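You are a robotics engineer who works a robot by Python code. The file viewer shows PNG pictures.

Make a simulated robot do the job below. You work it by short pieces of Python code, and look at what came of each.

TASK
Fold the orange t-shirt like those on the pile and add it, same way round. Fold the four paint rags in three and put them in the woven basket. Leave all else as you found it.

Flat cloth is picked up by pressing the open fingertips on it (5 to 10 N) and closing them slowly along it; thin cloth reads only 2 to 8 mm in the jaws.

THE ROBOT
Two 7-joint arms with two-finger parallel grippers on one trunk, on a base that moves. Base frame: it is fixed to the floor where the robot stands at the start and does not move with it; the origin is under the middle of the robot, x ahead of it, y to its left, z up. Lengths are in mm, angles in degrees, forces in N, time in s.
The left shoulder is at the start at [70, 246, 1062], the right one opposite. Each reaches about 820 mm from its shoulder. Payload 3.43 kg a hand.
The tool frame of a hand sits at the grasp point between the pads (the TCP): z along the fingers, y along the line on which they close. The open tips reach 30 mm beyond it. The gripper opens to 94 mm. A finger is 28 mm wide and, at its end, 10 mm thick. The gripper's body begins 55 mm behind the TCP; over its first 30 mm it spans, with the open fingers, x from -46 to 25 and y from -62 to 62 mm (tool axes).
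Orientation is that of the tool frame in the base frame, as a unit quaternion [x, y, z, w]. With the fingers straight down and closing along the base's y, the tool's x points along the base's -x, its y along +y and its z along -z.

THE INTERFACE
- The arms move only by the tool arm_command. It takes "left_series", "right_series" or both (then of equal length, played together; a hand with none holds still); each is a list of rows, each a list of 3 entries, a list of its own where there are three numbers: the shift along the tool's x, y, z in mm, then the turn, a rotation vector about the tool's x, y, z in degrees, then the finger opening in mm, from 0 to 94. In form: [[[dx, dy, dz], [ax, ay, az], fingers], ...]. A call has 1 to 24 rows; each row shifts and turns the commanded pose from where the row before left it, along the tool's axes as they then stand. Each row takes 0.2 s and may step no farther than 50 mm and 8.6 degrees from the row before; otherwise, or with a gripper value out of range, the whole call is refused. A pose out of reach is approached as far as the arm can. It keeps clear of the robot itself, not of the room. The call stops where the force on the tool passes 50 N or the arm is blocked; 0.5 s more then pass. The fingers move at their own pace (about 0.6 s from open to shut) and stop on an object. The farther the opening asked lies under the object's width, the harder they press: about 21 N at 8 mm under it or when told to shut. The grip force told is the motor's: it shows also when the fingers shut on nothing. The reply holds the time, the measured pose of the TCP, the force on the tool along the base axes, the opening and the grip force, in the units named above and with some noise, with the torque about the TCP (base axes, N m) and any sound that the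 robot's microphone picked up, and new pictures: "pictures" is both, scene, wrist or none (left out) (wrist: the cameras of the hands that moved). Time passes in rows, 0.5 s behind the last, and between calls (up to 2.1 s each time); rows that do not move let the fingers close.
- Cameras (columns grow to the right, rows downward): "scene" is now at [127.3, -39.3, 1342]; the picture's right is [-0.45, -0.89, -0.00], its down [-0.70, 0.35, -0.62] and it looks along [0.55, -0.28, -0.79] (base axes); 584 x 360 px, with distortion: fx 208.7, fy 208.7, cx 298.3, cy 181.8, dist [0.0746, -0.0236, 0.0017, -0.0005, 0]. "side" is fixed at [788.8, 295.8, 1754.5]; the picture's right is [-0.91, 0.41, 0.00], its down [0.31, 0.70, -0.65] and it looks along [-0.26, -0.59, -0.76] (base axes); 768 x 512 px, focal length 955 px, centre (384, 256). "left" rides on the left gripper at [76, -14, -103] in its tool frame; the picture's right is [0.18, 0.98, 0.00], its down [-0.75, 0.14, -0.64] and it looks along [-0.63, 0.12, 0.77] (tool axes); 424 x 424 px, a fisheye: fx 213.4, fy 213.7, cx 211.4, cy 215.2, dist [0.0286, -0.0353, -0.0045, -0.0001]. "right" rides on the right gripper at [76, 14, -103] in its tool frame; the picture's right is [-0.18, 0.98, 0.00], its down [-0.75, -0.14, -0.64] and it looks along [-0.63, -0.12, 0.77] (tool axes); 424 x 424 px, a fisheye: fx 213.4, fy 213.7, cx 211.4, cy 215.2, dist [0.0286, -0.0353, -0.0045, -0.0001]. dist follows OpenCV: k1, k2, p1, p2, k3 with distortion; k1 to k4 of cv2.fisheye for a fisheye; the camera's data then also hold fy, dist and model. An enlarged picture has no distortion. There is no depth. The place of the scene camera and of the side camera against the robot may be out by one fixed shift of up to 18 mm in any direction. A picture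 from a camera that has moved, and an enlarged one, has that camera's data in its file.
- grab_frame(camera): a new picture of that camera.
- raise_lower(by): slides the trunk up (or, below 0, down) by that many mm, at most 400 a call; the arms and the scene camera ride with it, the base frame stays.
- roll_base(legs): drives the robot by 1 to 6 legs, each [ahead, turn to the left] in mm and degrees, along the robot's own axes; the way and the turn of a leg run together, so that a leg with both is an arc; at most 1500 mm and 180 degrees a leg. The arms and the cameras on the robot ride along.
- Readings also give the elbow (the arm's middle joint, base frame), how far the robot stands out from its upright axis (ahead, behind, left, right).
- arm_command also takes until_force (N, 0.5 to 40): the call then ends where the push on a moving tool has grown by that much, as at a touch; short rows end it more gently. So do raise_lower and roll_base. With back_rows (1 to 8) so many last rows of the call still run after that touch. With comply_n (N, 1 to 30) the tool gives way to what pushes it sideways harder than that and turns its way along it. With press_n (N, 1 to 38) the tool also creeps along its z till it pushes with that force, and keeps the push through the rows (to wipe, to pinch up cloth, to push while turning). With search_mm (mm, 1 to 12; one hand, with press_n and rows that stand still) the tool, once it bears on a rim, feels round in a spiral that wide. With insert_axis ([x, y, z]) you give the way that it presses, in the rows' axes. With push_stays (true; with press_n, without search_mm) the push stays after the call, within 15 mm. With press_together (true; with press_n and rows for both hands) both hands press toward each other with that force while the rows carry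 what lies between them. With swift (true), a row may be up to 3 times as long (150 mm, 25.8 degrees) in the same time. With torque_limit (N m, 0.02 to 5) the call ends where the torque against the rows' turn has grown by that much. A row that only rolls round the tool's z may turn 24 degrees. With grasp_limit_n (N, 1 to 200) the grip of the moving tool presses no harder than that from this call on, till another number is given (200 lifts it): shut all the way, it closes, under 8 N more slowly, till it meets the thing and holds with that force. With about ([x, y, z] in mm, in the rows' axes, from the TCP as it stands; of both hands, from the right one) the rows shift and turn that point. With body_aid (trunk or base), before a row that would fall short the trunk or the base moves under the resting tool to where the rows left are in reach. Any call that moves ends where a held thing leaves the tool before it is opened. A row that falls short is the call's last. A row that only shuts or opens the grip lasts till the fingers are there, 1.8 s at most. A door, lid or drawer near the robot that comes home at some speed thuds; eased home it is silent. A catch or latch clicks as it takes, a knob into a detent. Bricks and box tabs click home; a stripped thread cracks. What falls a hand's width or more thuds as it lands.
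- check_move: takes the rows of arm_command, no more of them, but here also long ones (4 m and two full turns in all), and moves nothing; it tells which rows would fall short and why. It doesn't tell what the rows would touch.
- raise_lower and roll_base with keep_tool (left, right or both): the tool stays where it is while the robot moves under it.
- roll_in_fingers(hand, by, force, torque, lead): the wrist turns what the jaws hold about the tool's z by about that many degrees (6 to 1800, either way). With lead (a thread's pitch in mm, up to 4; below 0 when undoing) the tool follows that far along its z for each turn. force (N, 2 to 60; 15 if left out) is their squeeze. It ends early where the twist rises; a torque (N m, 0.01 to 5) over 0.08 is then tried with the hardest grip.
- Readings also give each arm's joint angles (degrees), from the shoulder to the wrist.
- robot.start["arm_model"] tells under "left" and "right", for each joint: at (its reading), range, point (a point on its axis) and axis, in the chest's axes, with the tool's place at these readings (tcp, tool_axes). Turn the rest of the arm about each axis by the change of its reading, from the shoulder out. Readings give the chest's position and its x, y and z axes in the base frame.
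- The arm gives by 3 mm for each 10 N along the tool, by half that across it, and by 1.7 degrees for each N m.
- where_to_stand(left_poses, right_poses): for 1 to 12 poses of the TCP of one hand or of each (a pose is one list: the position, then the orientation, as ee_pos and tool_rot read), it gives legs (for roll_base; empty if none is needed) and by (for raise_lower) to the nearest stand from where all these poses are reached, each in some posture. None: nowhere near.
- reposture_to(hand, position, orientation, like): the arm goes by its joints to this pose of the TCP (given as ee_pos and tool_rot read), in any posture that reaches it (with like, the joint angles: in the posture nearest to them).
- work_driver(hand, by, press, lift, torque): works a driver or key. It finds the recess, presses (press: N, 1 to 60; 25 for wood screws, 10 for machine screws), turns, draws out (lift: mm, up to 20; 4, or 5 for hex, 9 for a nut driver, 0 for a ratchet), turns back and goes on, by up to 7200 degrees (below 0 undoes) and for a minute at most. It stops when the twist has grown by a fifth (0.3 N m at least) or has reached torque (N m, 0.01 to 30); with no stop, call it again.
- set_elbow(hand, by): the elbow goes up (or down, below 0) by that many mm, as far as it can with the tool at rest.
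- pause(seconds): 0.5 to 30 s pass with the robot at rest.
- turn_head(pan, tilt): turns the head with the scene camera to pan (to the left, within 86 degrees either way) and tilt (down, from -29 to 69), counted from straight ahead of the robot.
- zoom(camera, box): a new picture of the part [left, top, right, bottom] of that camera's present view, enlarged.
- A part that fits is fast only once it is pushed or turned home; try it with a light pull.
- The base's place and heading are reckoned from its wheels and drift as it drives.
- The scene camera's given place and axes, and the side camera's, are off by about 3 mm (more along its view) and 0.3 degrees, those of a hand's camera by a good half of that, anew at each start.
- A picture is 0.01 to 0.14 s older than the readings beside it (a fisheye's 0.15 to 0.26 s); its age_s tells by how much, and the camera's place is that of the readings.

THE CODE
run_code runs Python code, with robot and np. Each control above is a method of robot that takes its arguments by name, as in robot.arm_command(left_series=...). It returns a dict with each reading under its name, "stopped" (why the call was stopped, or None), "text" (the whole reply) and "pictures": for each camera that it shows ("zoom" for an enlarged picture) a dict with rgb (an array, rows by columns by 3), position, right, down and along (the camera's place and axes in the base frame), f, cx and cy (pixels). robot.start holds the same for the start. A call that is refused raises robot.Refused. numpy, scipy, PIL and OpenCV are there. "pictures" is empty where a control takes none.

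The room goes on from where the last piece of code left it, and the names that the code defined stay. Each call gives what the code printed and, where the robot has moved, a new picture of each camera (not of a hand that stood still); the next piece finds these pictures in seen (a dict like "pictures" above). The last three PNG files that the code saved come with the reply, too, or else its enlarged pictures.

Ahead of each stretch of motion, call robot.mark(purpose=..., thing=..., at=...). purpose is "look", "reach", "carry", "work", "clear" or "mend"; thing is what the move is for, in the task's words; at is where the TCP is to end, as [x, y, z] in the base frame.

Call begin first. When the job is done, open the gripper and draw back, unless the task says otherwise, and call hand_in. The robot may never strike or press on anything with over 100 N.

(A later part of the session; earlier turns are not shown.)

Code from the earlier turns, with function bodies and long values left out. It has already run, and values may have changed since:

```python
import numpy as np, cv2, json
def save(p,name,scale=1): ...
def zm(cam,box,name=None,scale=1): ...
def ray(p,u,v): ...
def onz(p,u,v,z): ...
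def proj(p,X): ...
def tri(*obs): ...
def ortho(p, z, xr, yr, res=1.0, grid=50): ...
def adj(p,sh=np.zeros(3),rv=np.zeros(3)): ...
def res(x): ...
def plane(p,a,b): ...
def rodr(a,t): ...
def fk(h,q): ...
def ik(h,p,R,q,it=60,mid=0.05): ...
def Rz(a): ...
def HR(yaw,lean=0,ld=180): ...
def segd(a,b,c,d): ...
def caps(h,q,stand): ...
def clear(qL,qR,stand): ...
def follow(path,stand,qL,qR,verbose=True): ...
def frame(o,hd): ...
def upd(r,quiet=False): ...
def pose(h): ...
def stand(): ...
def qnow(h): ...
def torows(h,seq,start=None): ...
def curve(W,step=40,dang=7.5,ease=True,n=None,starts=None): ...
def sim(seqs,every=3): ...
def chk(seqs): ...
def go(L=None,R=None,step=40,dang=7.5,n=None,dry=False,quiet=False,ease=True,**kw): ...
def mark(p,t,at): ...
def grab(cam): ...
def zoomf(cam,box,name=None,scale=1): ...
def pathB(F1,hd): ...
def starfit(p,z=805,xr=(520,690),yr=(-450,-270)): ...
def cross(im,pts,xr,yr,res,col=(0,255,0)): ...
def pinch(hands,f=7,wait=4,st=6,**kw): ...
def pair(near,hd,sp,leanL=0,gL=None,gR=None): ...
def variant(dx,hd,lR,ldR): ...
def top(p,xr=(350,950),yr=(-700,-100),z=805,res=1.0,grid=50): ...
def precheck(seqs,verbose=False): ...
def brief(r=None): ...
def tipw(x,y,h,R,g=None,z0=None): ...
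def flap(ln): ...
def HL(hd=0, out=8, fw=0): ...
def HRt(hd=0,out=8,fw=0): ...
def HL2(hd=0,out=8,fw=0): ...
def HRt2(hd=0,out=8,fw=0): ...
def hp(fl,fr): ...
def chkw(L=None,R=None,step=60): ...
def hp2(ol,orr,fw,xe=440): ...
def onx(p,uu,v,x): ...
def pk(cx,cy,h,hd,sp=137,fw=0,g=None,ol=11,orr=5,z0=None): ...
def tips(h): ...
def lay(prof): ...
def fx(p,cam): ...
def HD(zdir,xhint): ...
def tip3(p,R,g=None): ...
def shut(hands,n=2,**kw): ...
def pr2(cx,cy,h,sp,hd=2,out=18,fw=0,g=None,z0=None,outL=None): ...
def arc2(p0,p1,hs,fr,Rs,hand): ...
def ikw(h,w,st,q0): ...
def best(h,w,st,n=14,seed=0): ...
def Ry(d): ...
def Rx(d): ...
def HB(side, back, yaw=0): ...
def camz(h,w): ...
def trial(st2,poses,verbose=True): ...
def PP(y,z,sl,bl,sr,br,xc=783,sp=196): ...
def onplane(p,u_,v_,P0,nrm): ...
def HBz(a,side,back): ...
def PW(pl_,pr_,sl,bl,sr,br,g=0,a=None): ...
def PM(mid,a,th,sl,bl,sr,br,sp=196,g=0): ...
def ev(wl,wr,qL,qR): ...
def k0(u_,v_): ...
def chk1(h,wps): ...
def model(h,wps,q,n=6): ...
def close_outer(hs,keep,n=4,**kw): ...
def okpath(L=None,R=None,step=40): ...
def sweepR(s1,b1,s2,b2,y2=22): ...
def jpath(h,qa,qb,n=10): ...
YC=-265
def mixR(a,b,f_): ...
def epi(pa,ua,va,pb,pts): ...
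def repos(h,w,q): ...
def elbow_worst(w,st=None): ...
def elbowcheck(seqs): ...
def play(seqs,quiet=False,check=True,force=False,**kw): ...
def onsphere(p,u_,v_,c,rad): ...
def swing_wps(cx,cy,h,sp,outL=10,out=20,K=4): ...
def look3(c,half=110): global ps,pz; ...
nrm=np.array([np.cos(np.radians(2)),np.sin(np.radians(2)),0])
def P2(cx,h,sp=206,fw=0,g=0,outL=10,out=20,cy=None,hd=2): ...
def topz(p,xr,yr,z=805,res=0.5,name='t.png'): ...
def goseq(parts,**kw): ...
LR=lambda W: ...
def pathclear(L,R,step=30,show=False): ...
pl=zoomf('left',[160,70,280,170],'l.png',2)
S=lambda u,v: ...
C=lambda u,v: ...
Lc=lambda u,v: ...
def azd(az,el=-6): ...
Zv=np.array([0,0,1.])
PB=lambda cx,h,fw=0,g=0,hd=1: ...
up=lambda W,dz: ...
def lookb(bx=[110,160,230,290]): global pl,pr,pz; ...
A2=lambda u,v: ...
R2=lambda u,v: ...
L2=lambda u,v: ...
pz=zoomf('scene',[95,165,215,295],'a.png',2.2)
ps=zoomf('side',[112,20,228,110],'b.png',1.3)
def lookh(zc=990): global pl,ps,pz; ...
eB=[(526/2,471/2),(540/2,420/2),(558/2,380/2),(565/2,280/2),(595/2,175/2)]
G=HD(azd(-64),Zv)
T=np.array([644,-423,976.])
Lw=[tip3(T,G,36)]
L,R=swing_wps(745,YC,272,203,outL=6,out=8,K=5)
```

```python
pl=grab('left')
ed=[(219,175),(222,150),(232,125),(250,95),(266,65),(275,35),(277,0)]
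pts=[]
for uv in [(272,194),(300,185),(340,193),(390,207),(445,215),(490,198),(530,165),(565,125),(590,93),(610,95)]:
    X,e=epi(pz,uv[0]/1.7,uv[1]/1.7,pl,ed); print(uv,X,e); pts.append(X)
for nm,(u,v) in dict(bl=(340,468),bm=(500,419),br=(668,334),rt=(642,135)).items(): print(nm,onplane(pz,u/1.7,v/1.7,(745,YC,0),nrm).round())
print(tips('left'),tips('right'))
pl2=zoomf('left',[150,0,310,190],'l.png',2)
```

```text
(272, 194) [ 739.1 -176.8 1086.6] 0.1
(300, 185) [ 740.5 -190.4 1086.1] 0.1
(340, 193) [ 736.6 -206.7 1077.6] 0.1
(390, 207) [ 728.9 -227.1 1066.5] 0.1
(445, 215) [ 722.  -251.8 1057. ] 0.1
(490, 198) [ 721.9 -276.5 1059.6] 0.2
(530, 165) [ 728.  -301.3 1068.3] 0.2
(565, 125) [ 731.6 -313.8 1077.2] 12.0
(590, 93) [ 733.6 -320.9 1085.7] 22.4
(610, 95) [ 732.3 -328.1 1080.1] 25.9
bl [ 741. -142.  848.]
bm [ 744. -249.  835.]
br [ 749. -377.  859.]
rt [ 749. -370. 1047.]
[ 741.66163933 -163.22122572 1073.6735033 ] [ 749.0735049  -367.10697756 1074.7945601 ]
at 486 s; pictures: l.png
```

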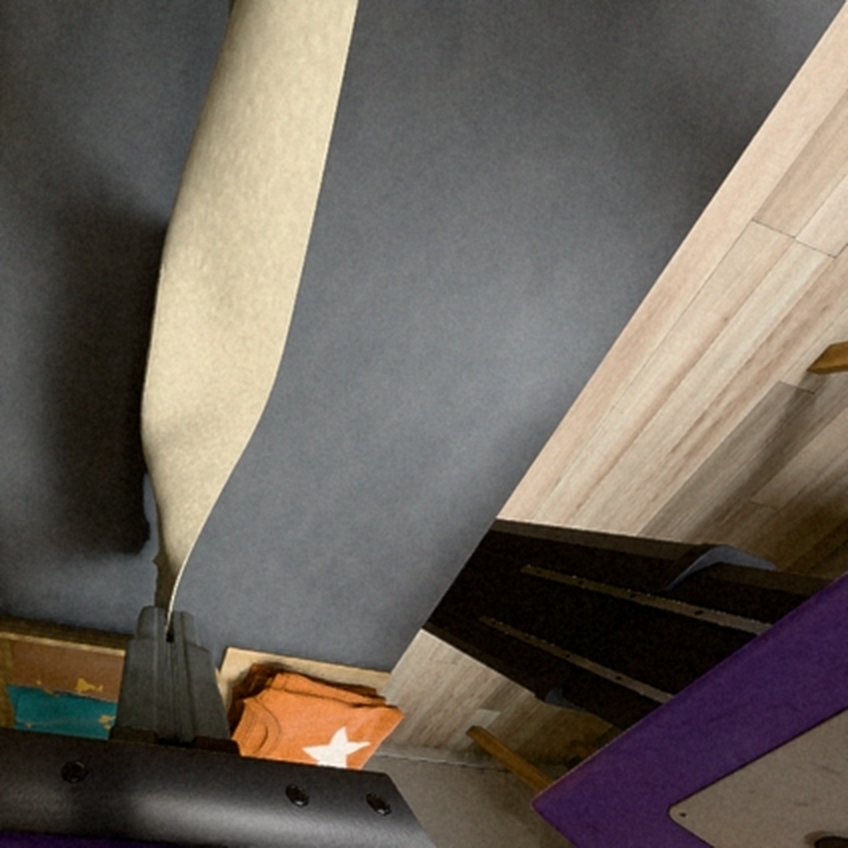

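```python
PC=lambda cx,h,fw=0,g=0,hd=2,sp=215,cy=None:P2(cx,h,sp=sp,fw=fw,g=g,outL=6,out=8,hd=hd,cy=cy)
W=[PC(738,236,sp=212),PC(703,208,-2),PC(640,156,-5),PC(575,88,-7),PC(532,38,-6),PC(510,22,-3)]
print(pathclear(*LR(W),step=32))
mark('work','cream paint rag',W[-1][1][0])
r=go(*LR(W),step=32)
look3((630,YC,805),130); topz(pz,(470,800),(-430,-110))
```

```text
{'arms': np.int64(96), 'shelf': np.int64(27), 'wall': np.int64(133), 'span': (np.int64(208), np.int64(215)), 'err': array([0, 0]), 'ok': 13}
t=489.1 stopped=None
  l p=[504.8, -160.7, 853.7] F=[-0.1, -0.2, -0.4] grip=1.9 gf=22
  r p=[511.7, -385.6, 853.9] F=[0.0, 0.0, -0.1] grip=1.9 gf=7
  stops so far: 1
at 489 s; pictures: scene, right, left, side, a.png, b.png, t.png
```

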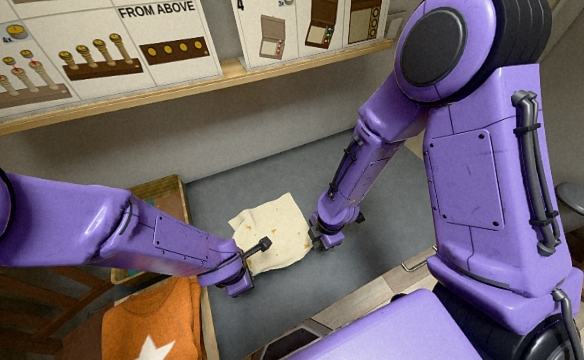

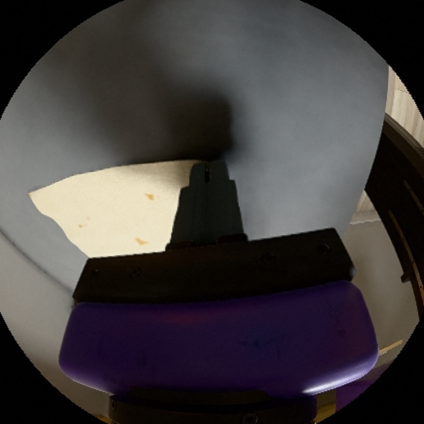

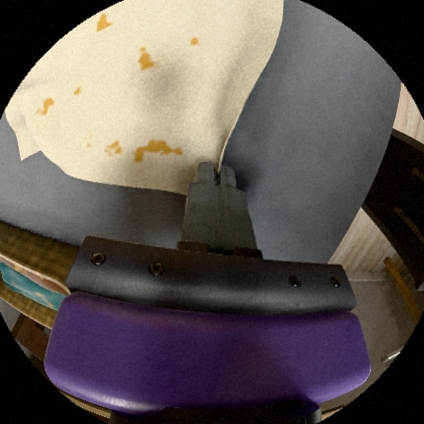

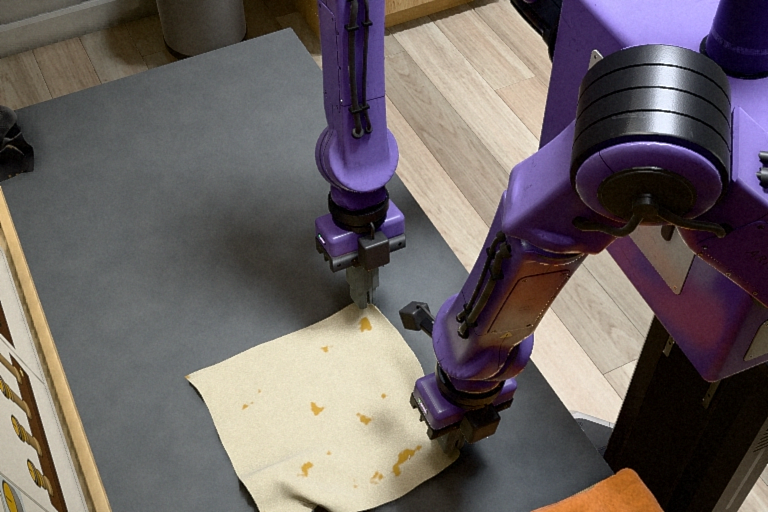

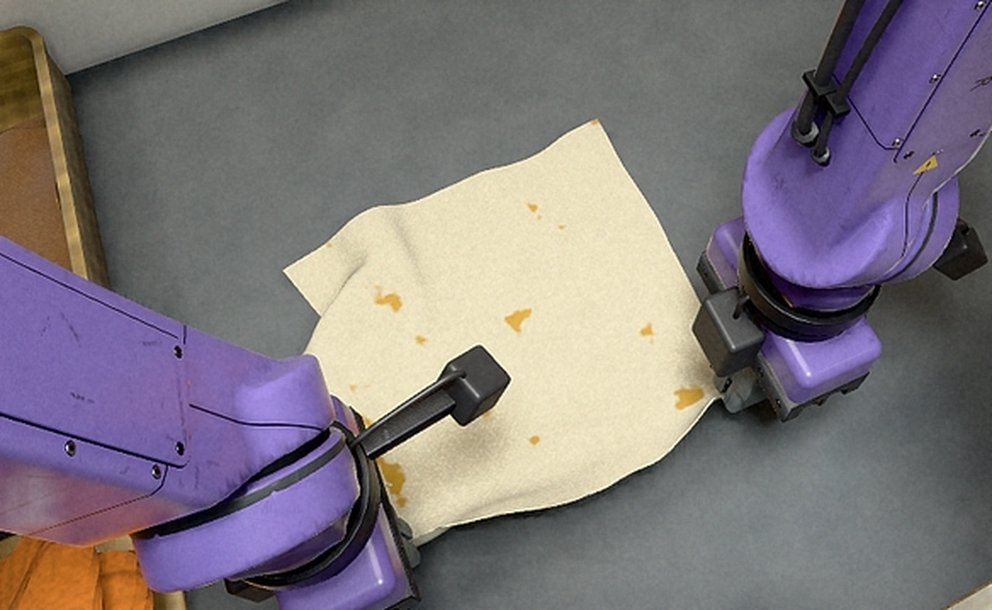

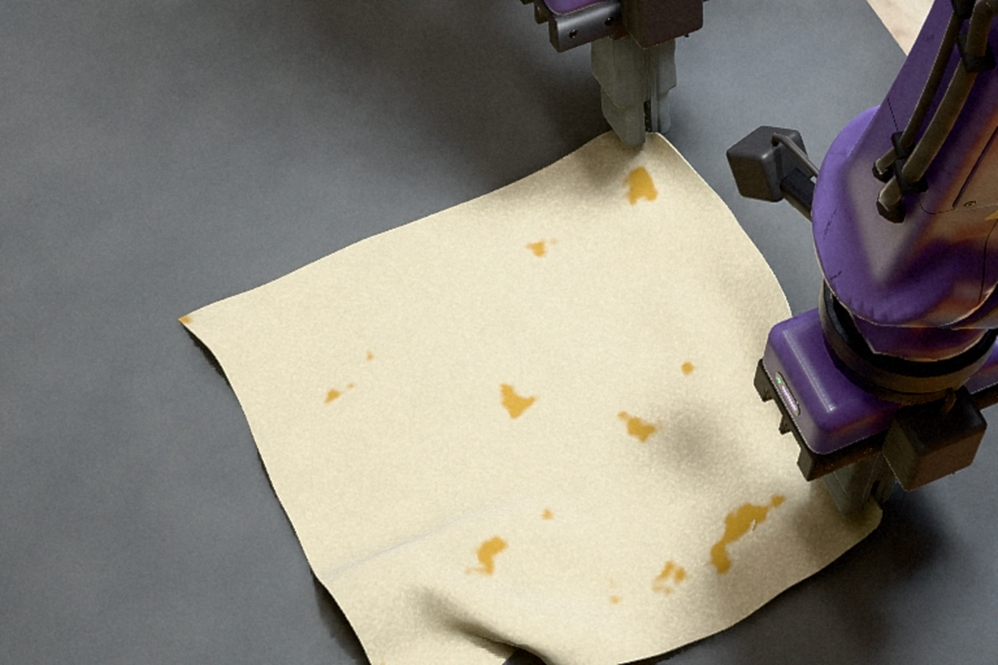

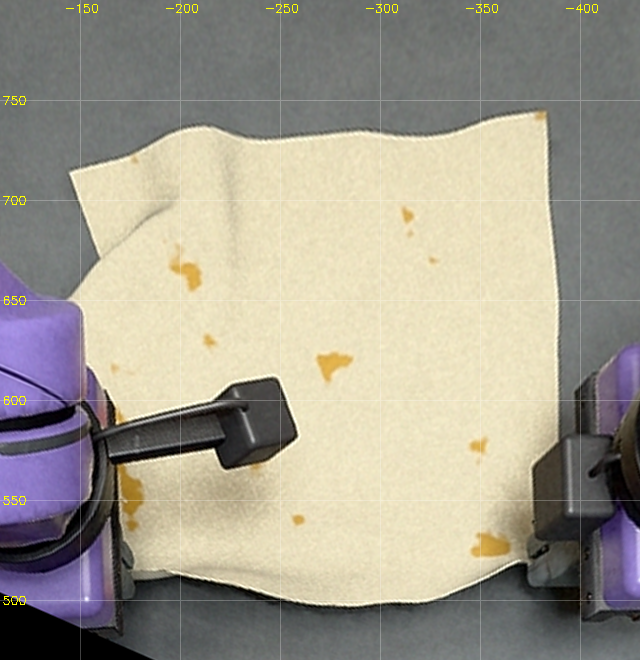

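```python
PC=lambda cx,h,fw=0,g=0,hd=2,sp=222,cy=-271:P2(cx,h,sp=sp,fw=fw,g=g,outL=6,out=8,hd=hd,cy=cy)
W=[PC(526,46,4),PC(558,67,14),PC(597,67,22),PC(630,44,28),PC(651,15,32)]
print(pathclear(*LR(W),step=26))
mark('work','cream paint rag',W[-1][1][0])
r=go(*LR(W),step=26)
look3((630,YC,805),130); topz(pz,(470,800),(-430,-110))
```

```text
{'arms': np.int64(107), 'shelf': np.int64(133), 'wall': np.int64(137), 'span': (np.int64(220), np.int64(222)), 'err': array([0, 0]), 'ok': 10}
t=491.8 stopped=None
  l p=[662.8, -156.7, 842.1] F=[-0.5, -0.9, -0.2] grip=1.9 gf=21
  r p=[670.5, -385.8, 841.7] F=[-0.3, -1.4, 0.8] grip=2.2 gf=8
  stops so far: 1
at 492 s; pictures: scene, right, left, side, a.png, b.png, t.png
```

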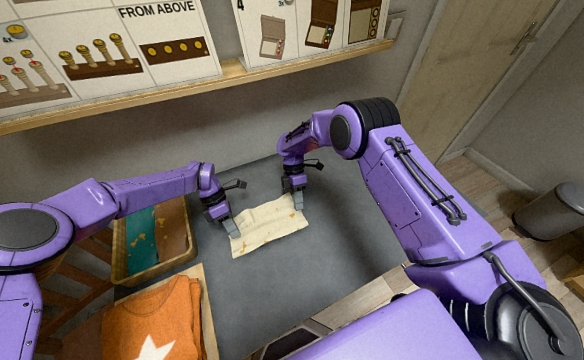

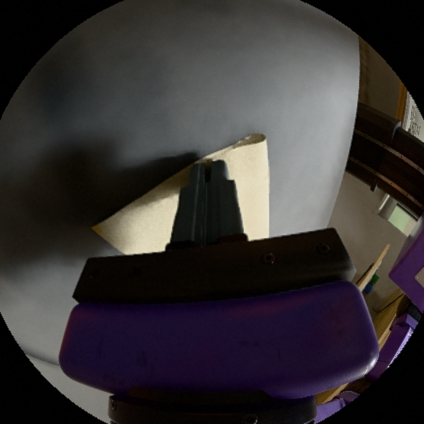

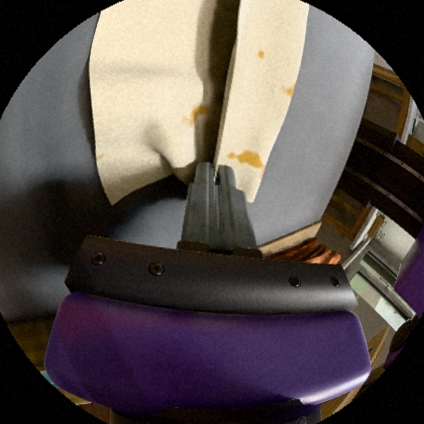

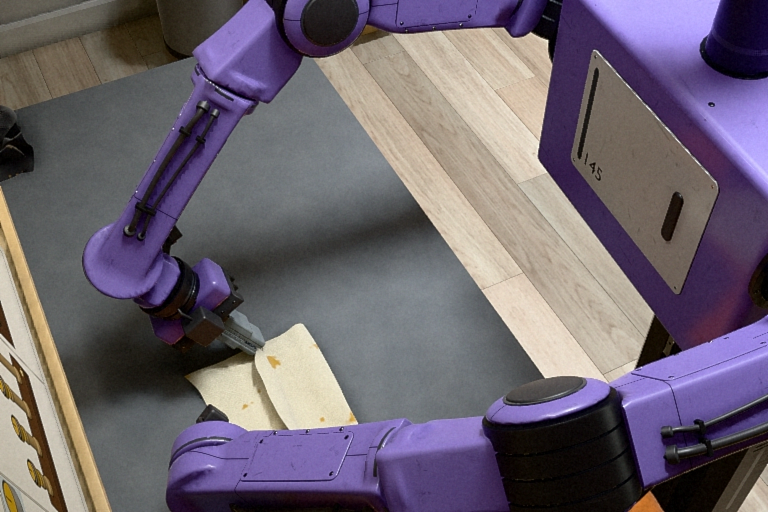

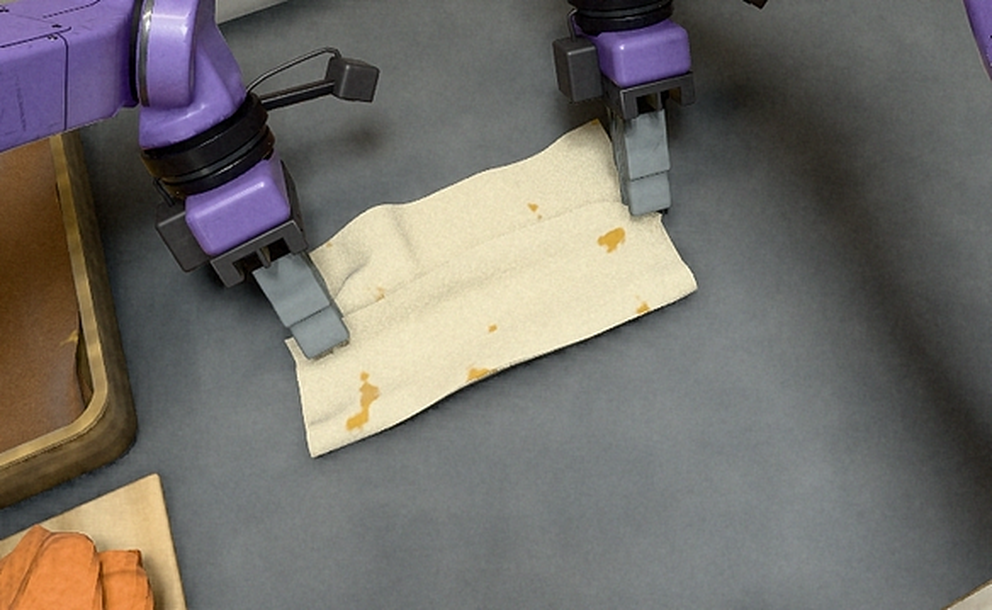

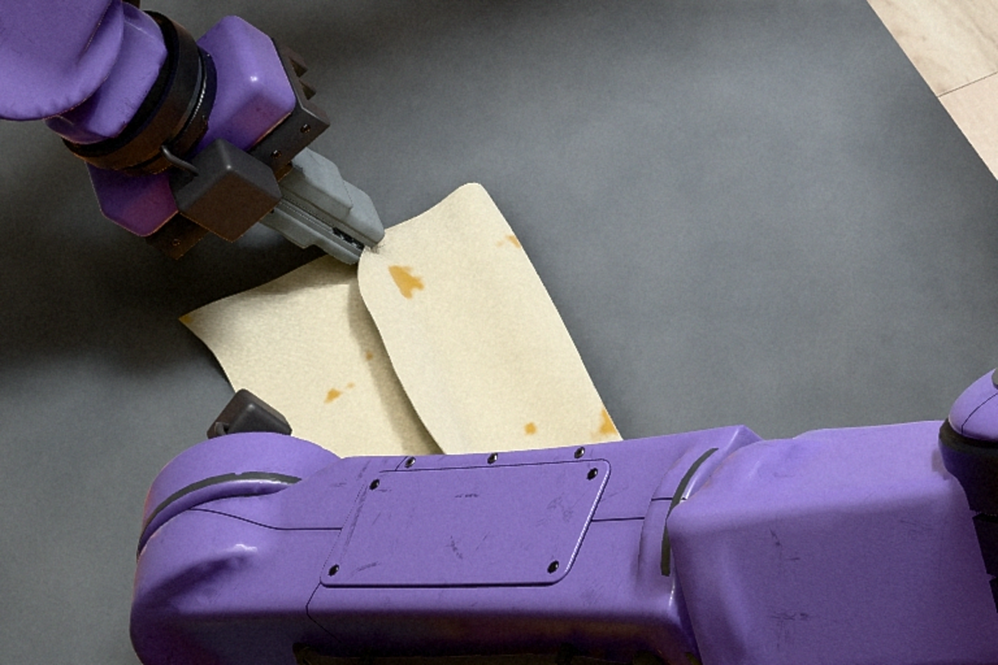

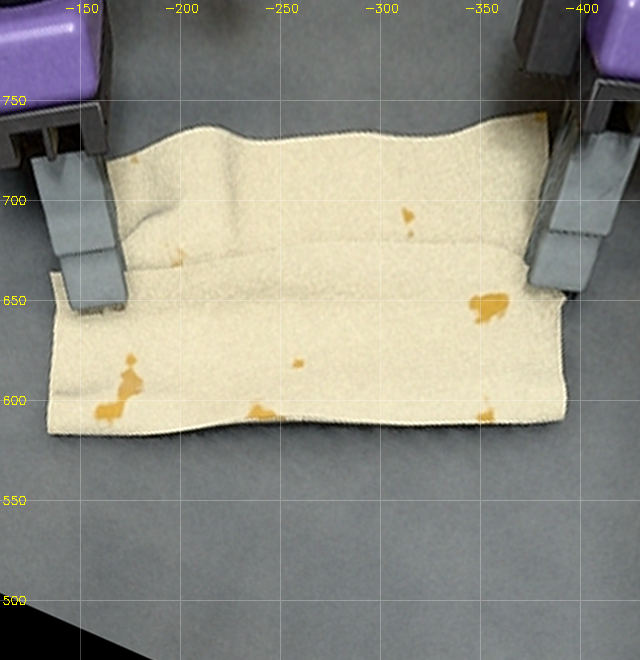

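```python
Wn=[pr2(640,-266,56,204,hd=1.5,out=5,outL=4,fw=6,g=36),pr2(598,-264,34,198,hd=1.2,out=2,fw=0,g=42)]
a0=LR([PC(644,14,32,0)]); a=LR([PC(644,13,31.5,14)]); b=LR([PC(649,13,30,15),PC(667,19,24,20),PC(678,44,16,26)]+Wn)
mark('clear','cream paint rag',Wn[-1][1][0])
r=goseq([a0+(20,2),a+(20,1),b+(22,None)])
look3((630,YC,805),130); topz(pz,(470,800),(-430,-110))
```

```text
t=494.8 stopped=None
  l p=[596.3, -163.6, 866.2] F=[-0.2, -0.4, -0.6] grip=41.2 gf=0
  r p=[601.2, -363.8, 865.8] F=[0.3, -0.6, -0.2] grip=40.9 gf=0
  stops so far: 1
at 495 s; pictures: scene, right, left, side, a.png, b.png, t.png
```

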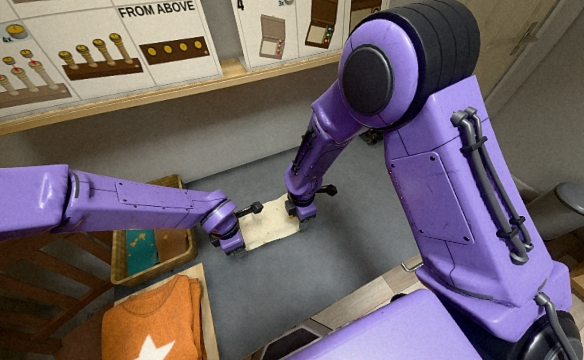

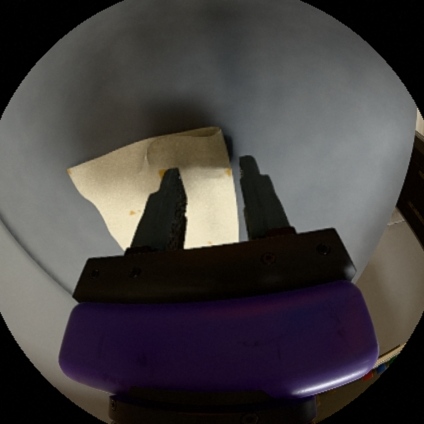

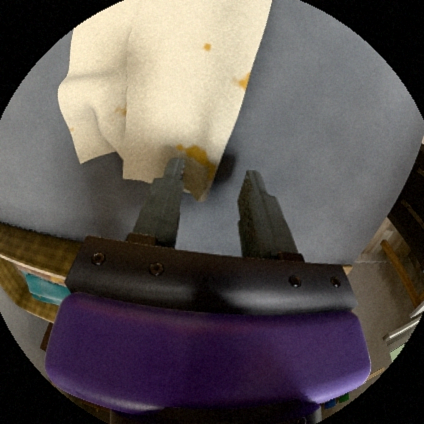

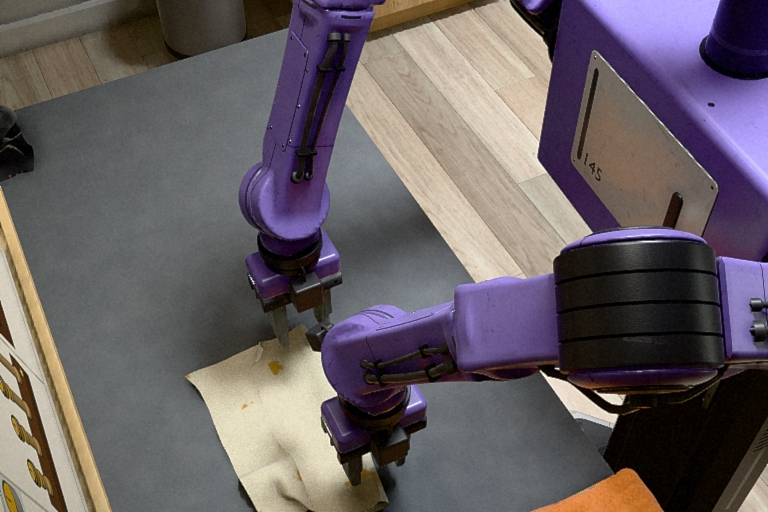

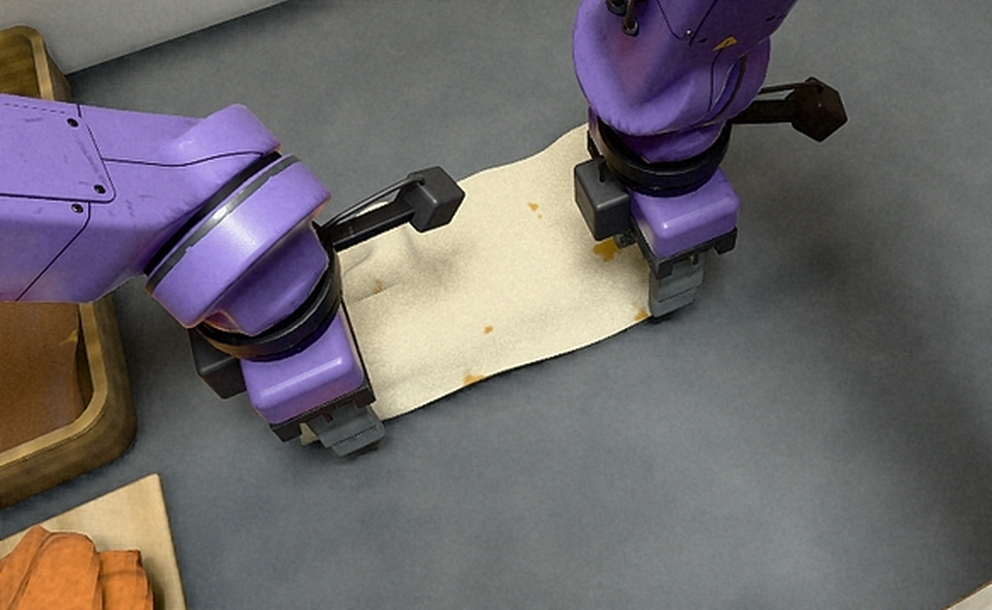

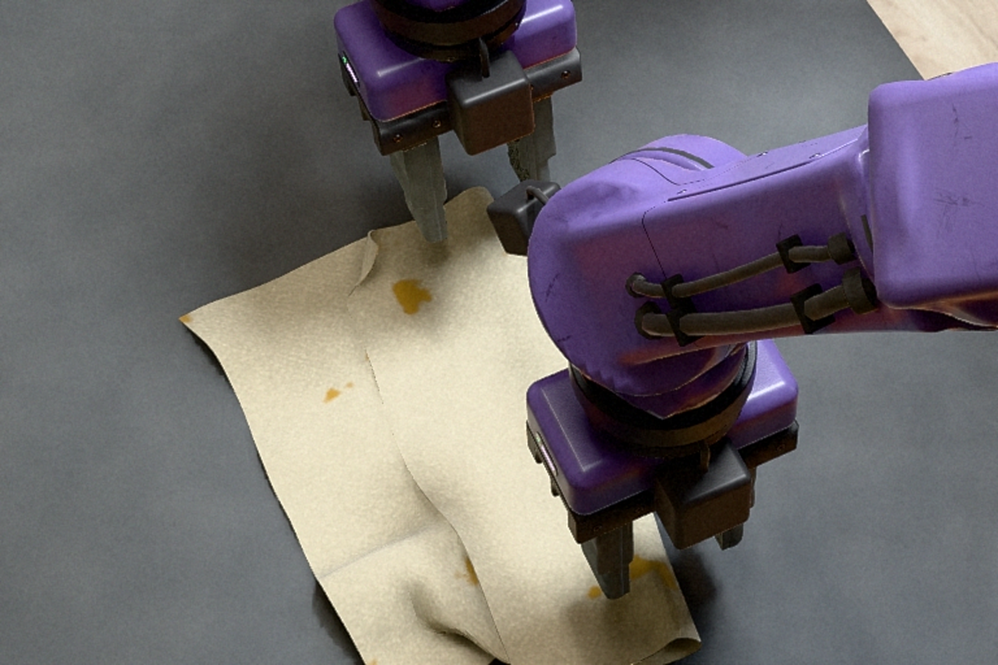

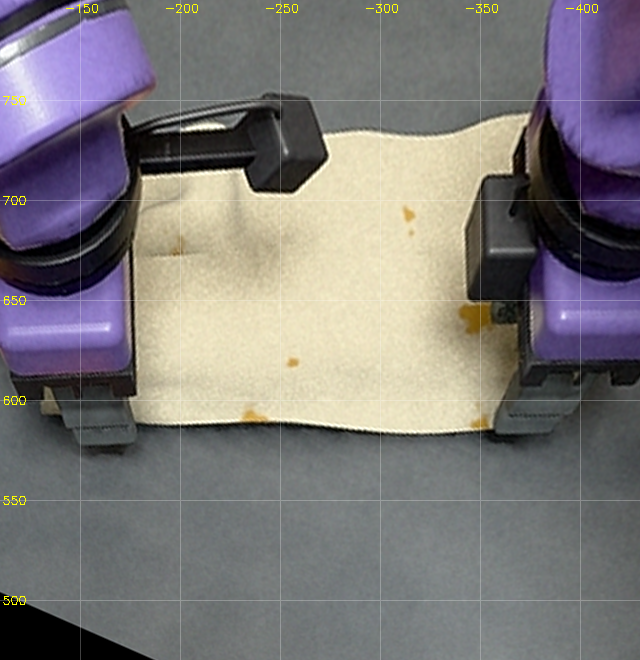

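```python
print('flap edge',[onz(ps,u/1.3,v/1.3,809).round()[:2] for u,v in [(370,235),(352,292),(368,350),(385,420),(420,490),(470,560),(500,655)]])
pl=grab('left'); pr=grab('right')
print('spine L',[onz(pl,u,v,810).round()[:2] for u,v in [(205,200),(225,150),(247,85),(270,5)]],'flap L',[onz(pl,u,v,809).round()[:2] for u,v in [(124,179),(126,100),(135,10)]])
print('spine R',[onz(pr,u,v,810).round()[:2] for u,v in [(220,129),(229,170),(238,235)]])
pl2=zoomf('left',[90,100,260,230],'l.png',2); pr2_=zoomf('right',[110,100,260,220],'r.png',2)
```

```text
flap edge [array([ 647., -390.]), array([ 665., -363.]), array([ 669., -330.]), array([ 674., -292.]), array([ 672., -253.]), array([ 664., -212.]), array([ 668., -166.])]
spine L [array([ 594., -129.]), array([ 587., -179.]), array([ 584., -233.]), array([ 583., -303.])] flap L [array([ 669., -136.]), array([ 670., -207.]), array([ 676., -282.])]
spine R [array([ 590., -391.]), array([ 588., -354.]), array([ 587., -273.])]
at 495 s; pictures: l.png, r.png
```

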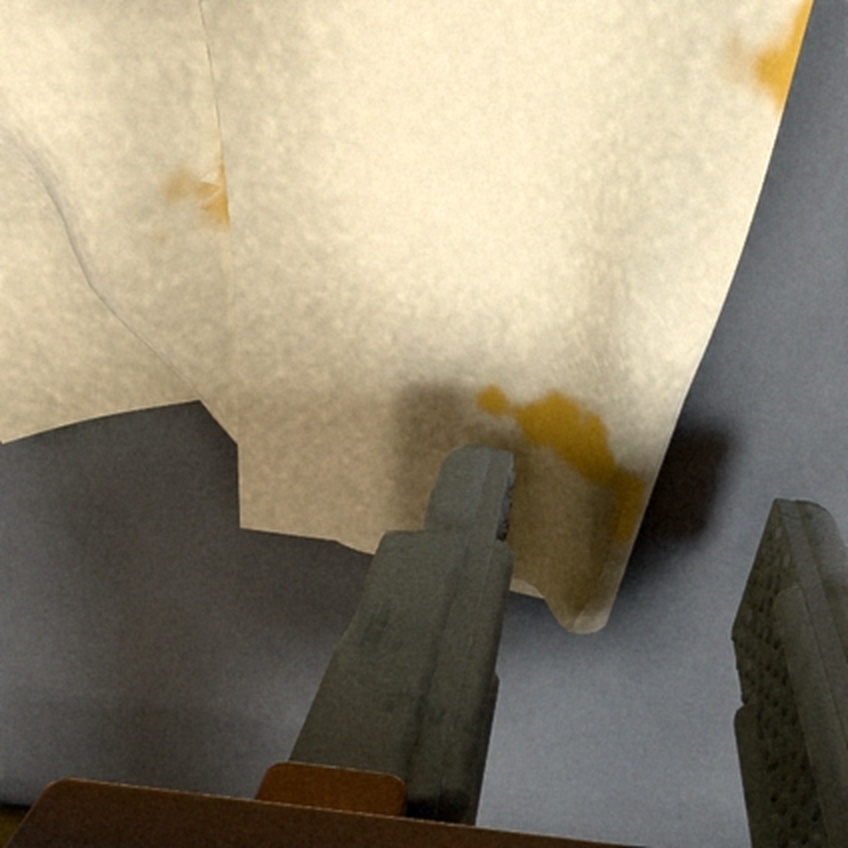

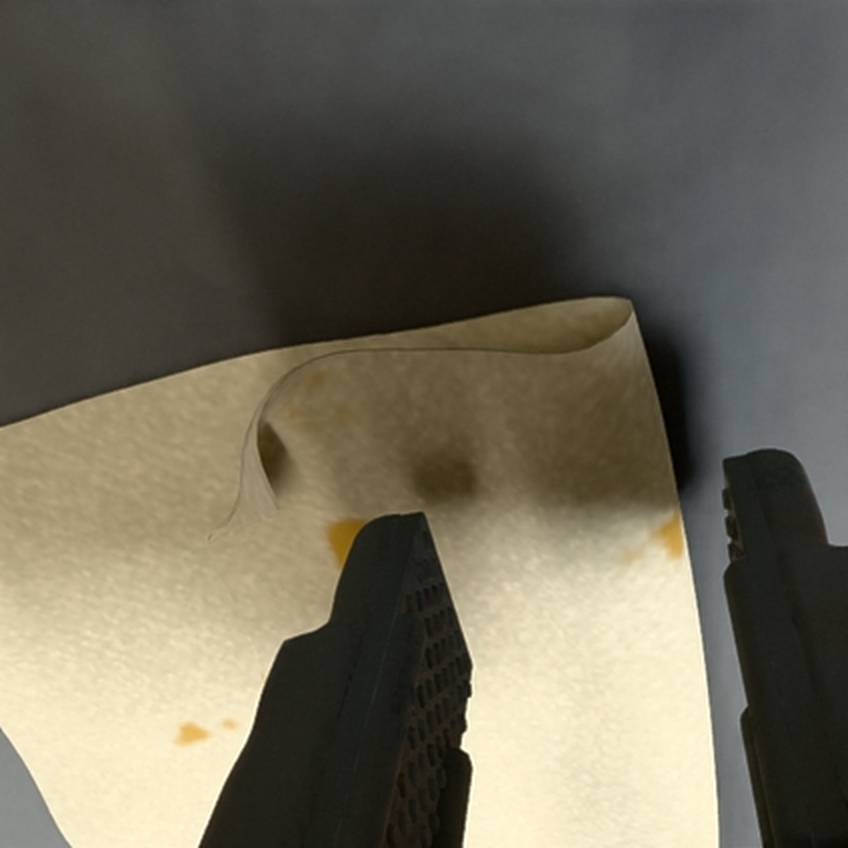

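```python
w=pr2(602,-261,4,198,hd=-0.4,out=2,fw=0,g=42)
mark('reach','cream paint rag',w[1][0])
r=go([w[0]],[w[1]],step=14,quiet=True)
r=pinch(['left','right'],f=8,wait=3)
pl2=zoomf('left',[110,90,280,230],'l.png',2); pr2_=zoomf('right',[110,100,270,230],'r.png',2)
```

```text
t=503.6 stopped=None
  l p=[601.1, -161.6, 832.4] F=[-3.4, -0.9, 7.1] grip=2.8 gf=5
  r p=[601.4, -361.2, 836.3] F=[3.1, -0.3, 7.6] grip=3.4 gf=22
  stops so far: 1
at 504 s; pictures: scene, right, left, side, l.png, r.png
```

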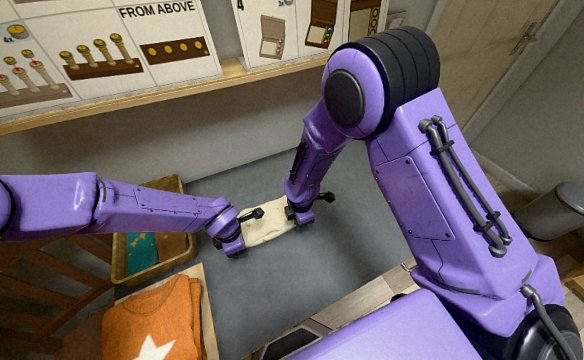

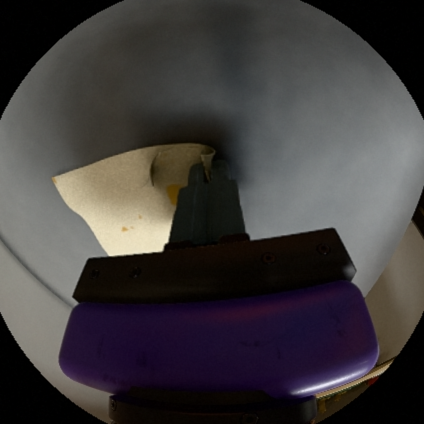

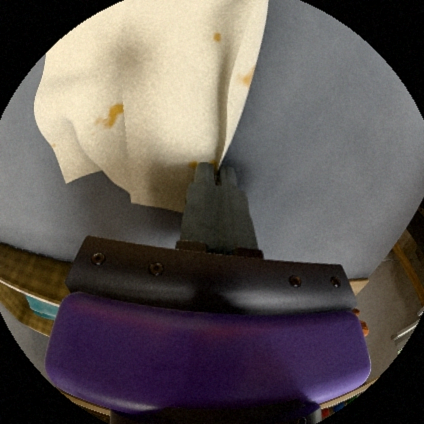

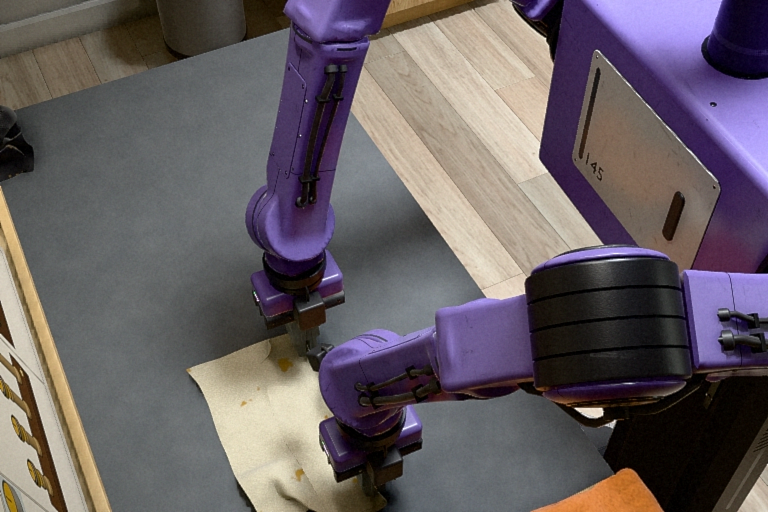

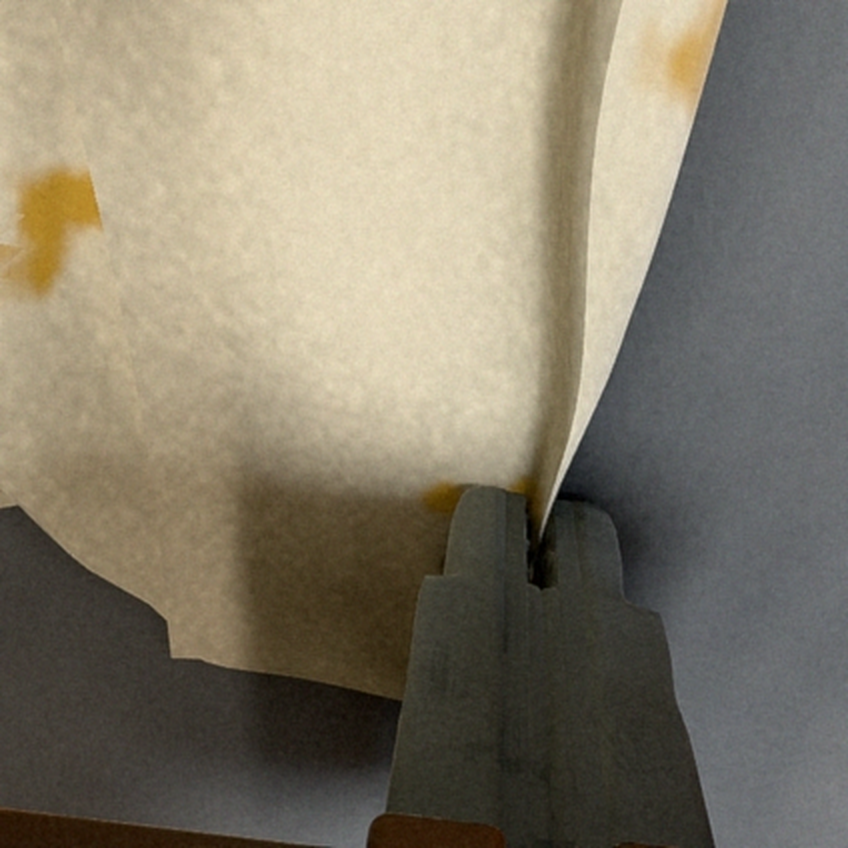

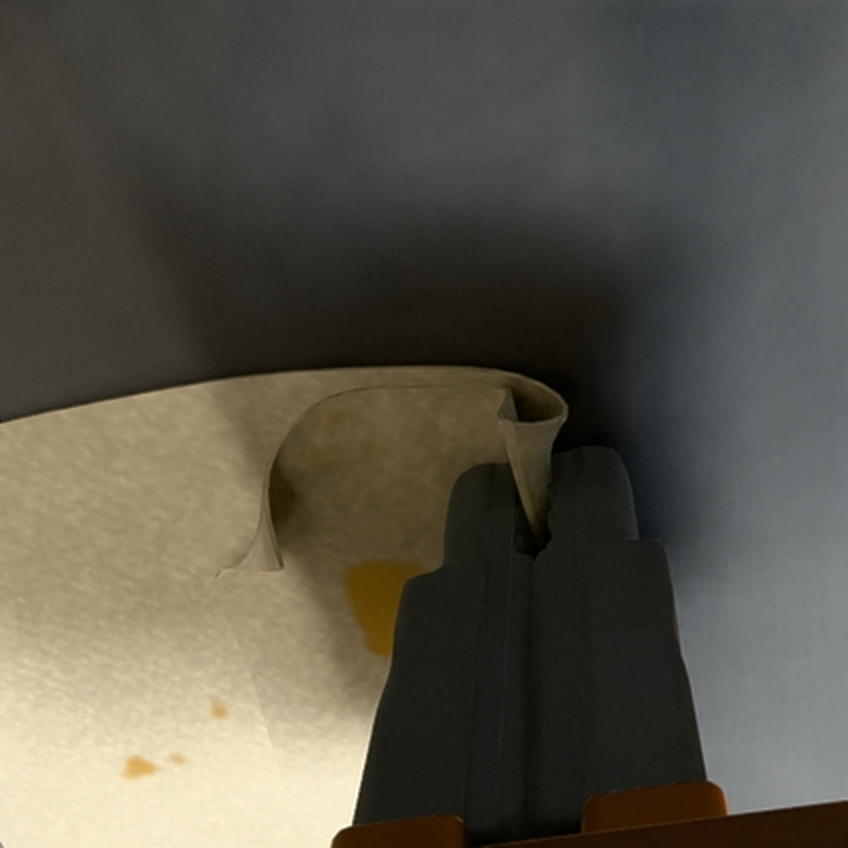

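```python
lift=[pr2(618,-260,60,199,hd=-1,out=2,fw=0,g=0),PM((652,-245,952),80,3,1,6,5,5,sp=198)]
CAR=[PM((688,-208,1016),58,4,3,14,14,14,sp=198), PM((737,-135,1020),29,5,9,32,31,29,sp=198), PW((862,-30,1020),(670,-62,1012),16,41,41,35,a=6),PW((868,34,1012),(671,14,1008),20,39,43,34,a=4),PW((868,62,998),(671,48,998),20,36,43,32,a=3)]
print(pathclear(*LR(lift+CAR)))
mark('carry','cream paint rag',CAR[-1][1][0])
r=go(*LR(lift+CAR),step=33)
lookb(); print(tips('left'),tips('right'))
```

```text
{'arms': np.int64(29), 'shelf': np.int64(33), 'wall': np.int64(62), 'span': (np.int64(195), np.int64(200)), 'err': array([0, 0]), 'ok': 24}
t=508.7 stopped=None
  l p=[851.3, 52.7, 1017.1] F=[-3.1, -0.1, -1.3] grip=2.2 gf=4
  r p=[659.7, 28.8, 1014.1] F=[1.7, 1.1, -0.1] grip=2.2 gf=22
  stops so far: 1
[868.72740333  61.76498797 994.42597067] [674.61267939  46.88634838 995.37846172]
at 509 s; pictures: scene, right, left, side, a.png, l.png, r.png
```

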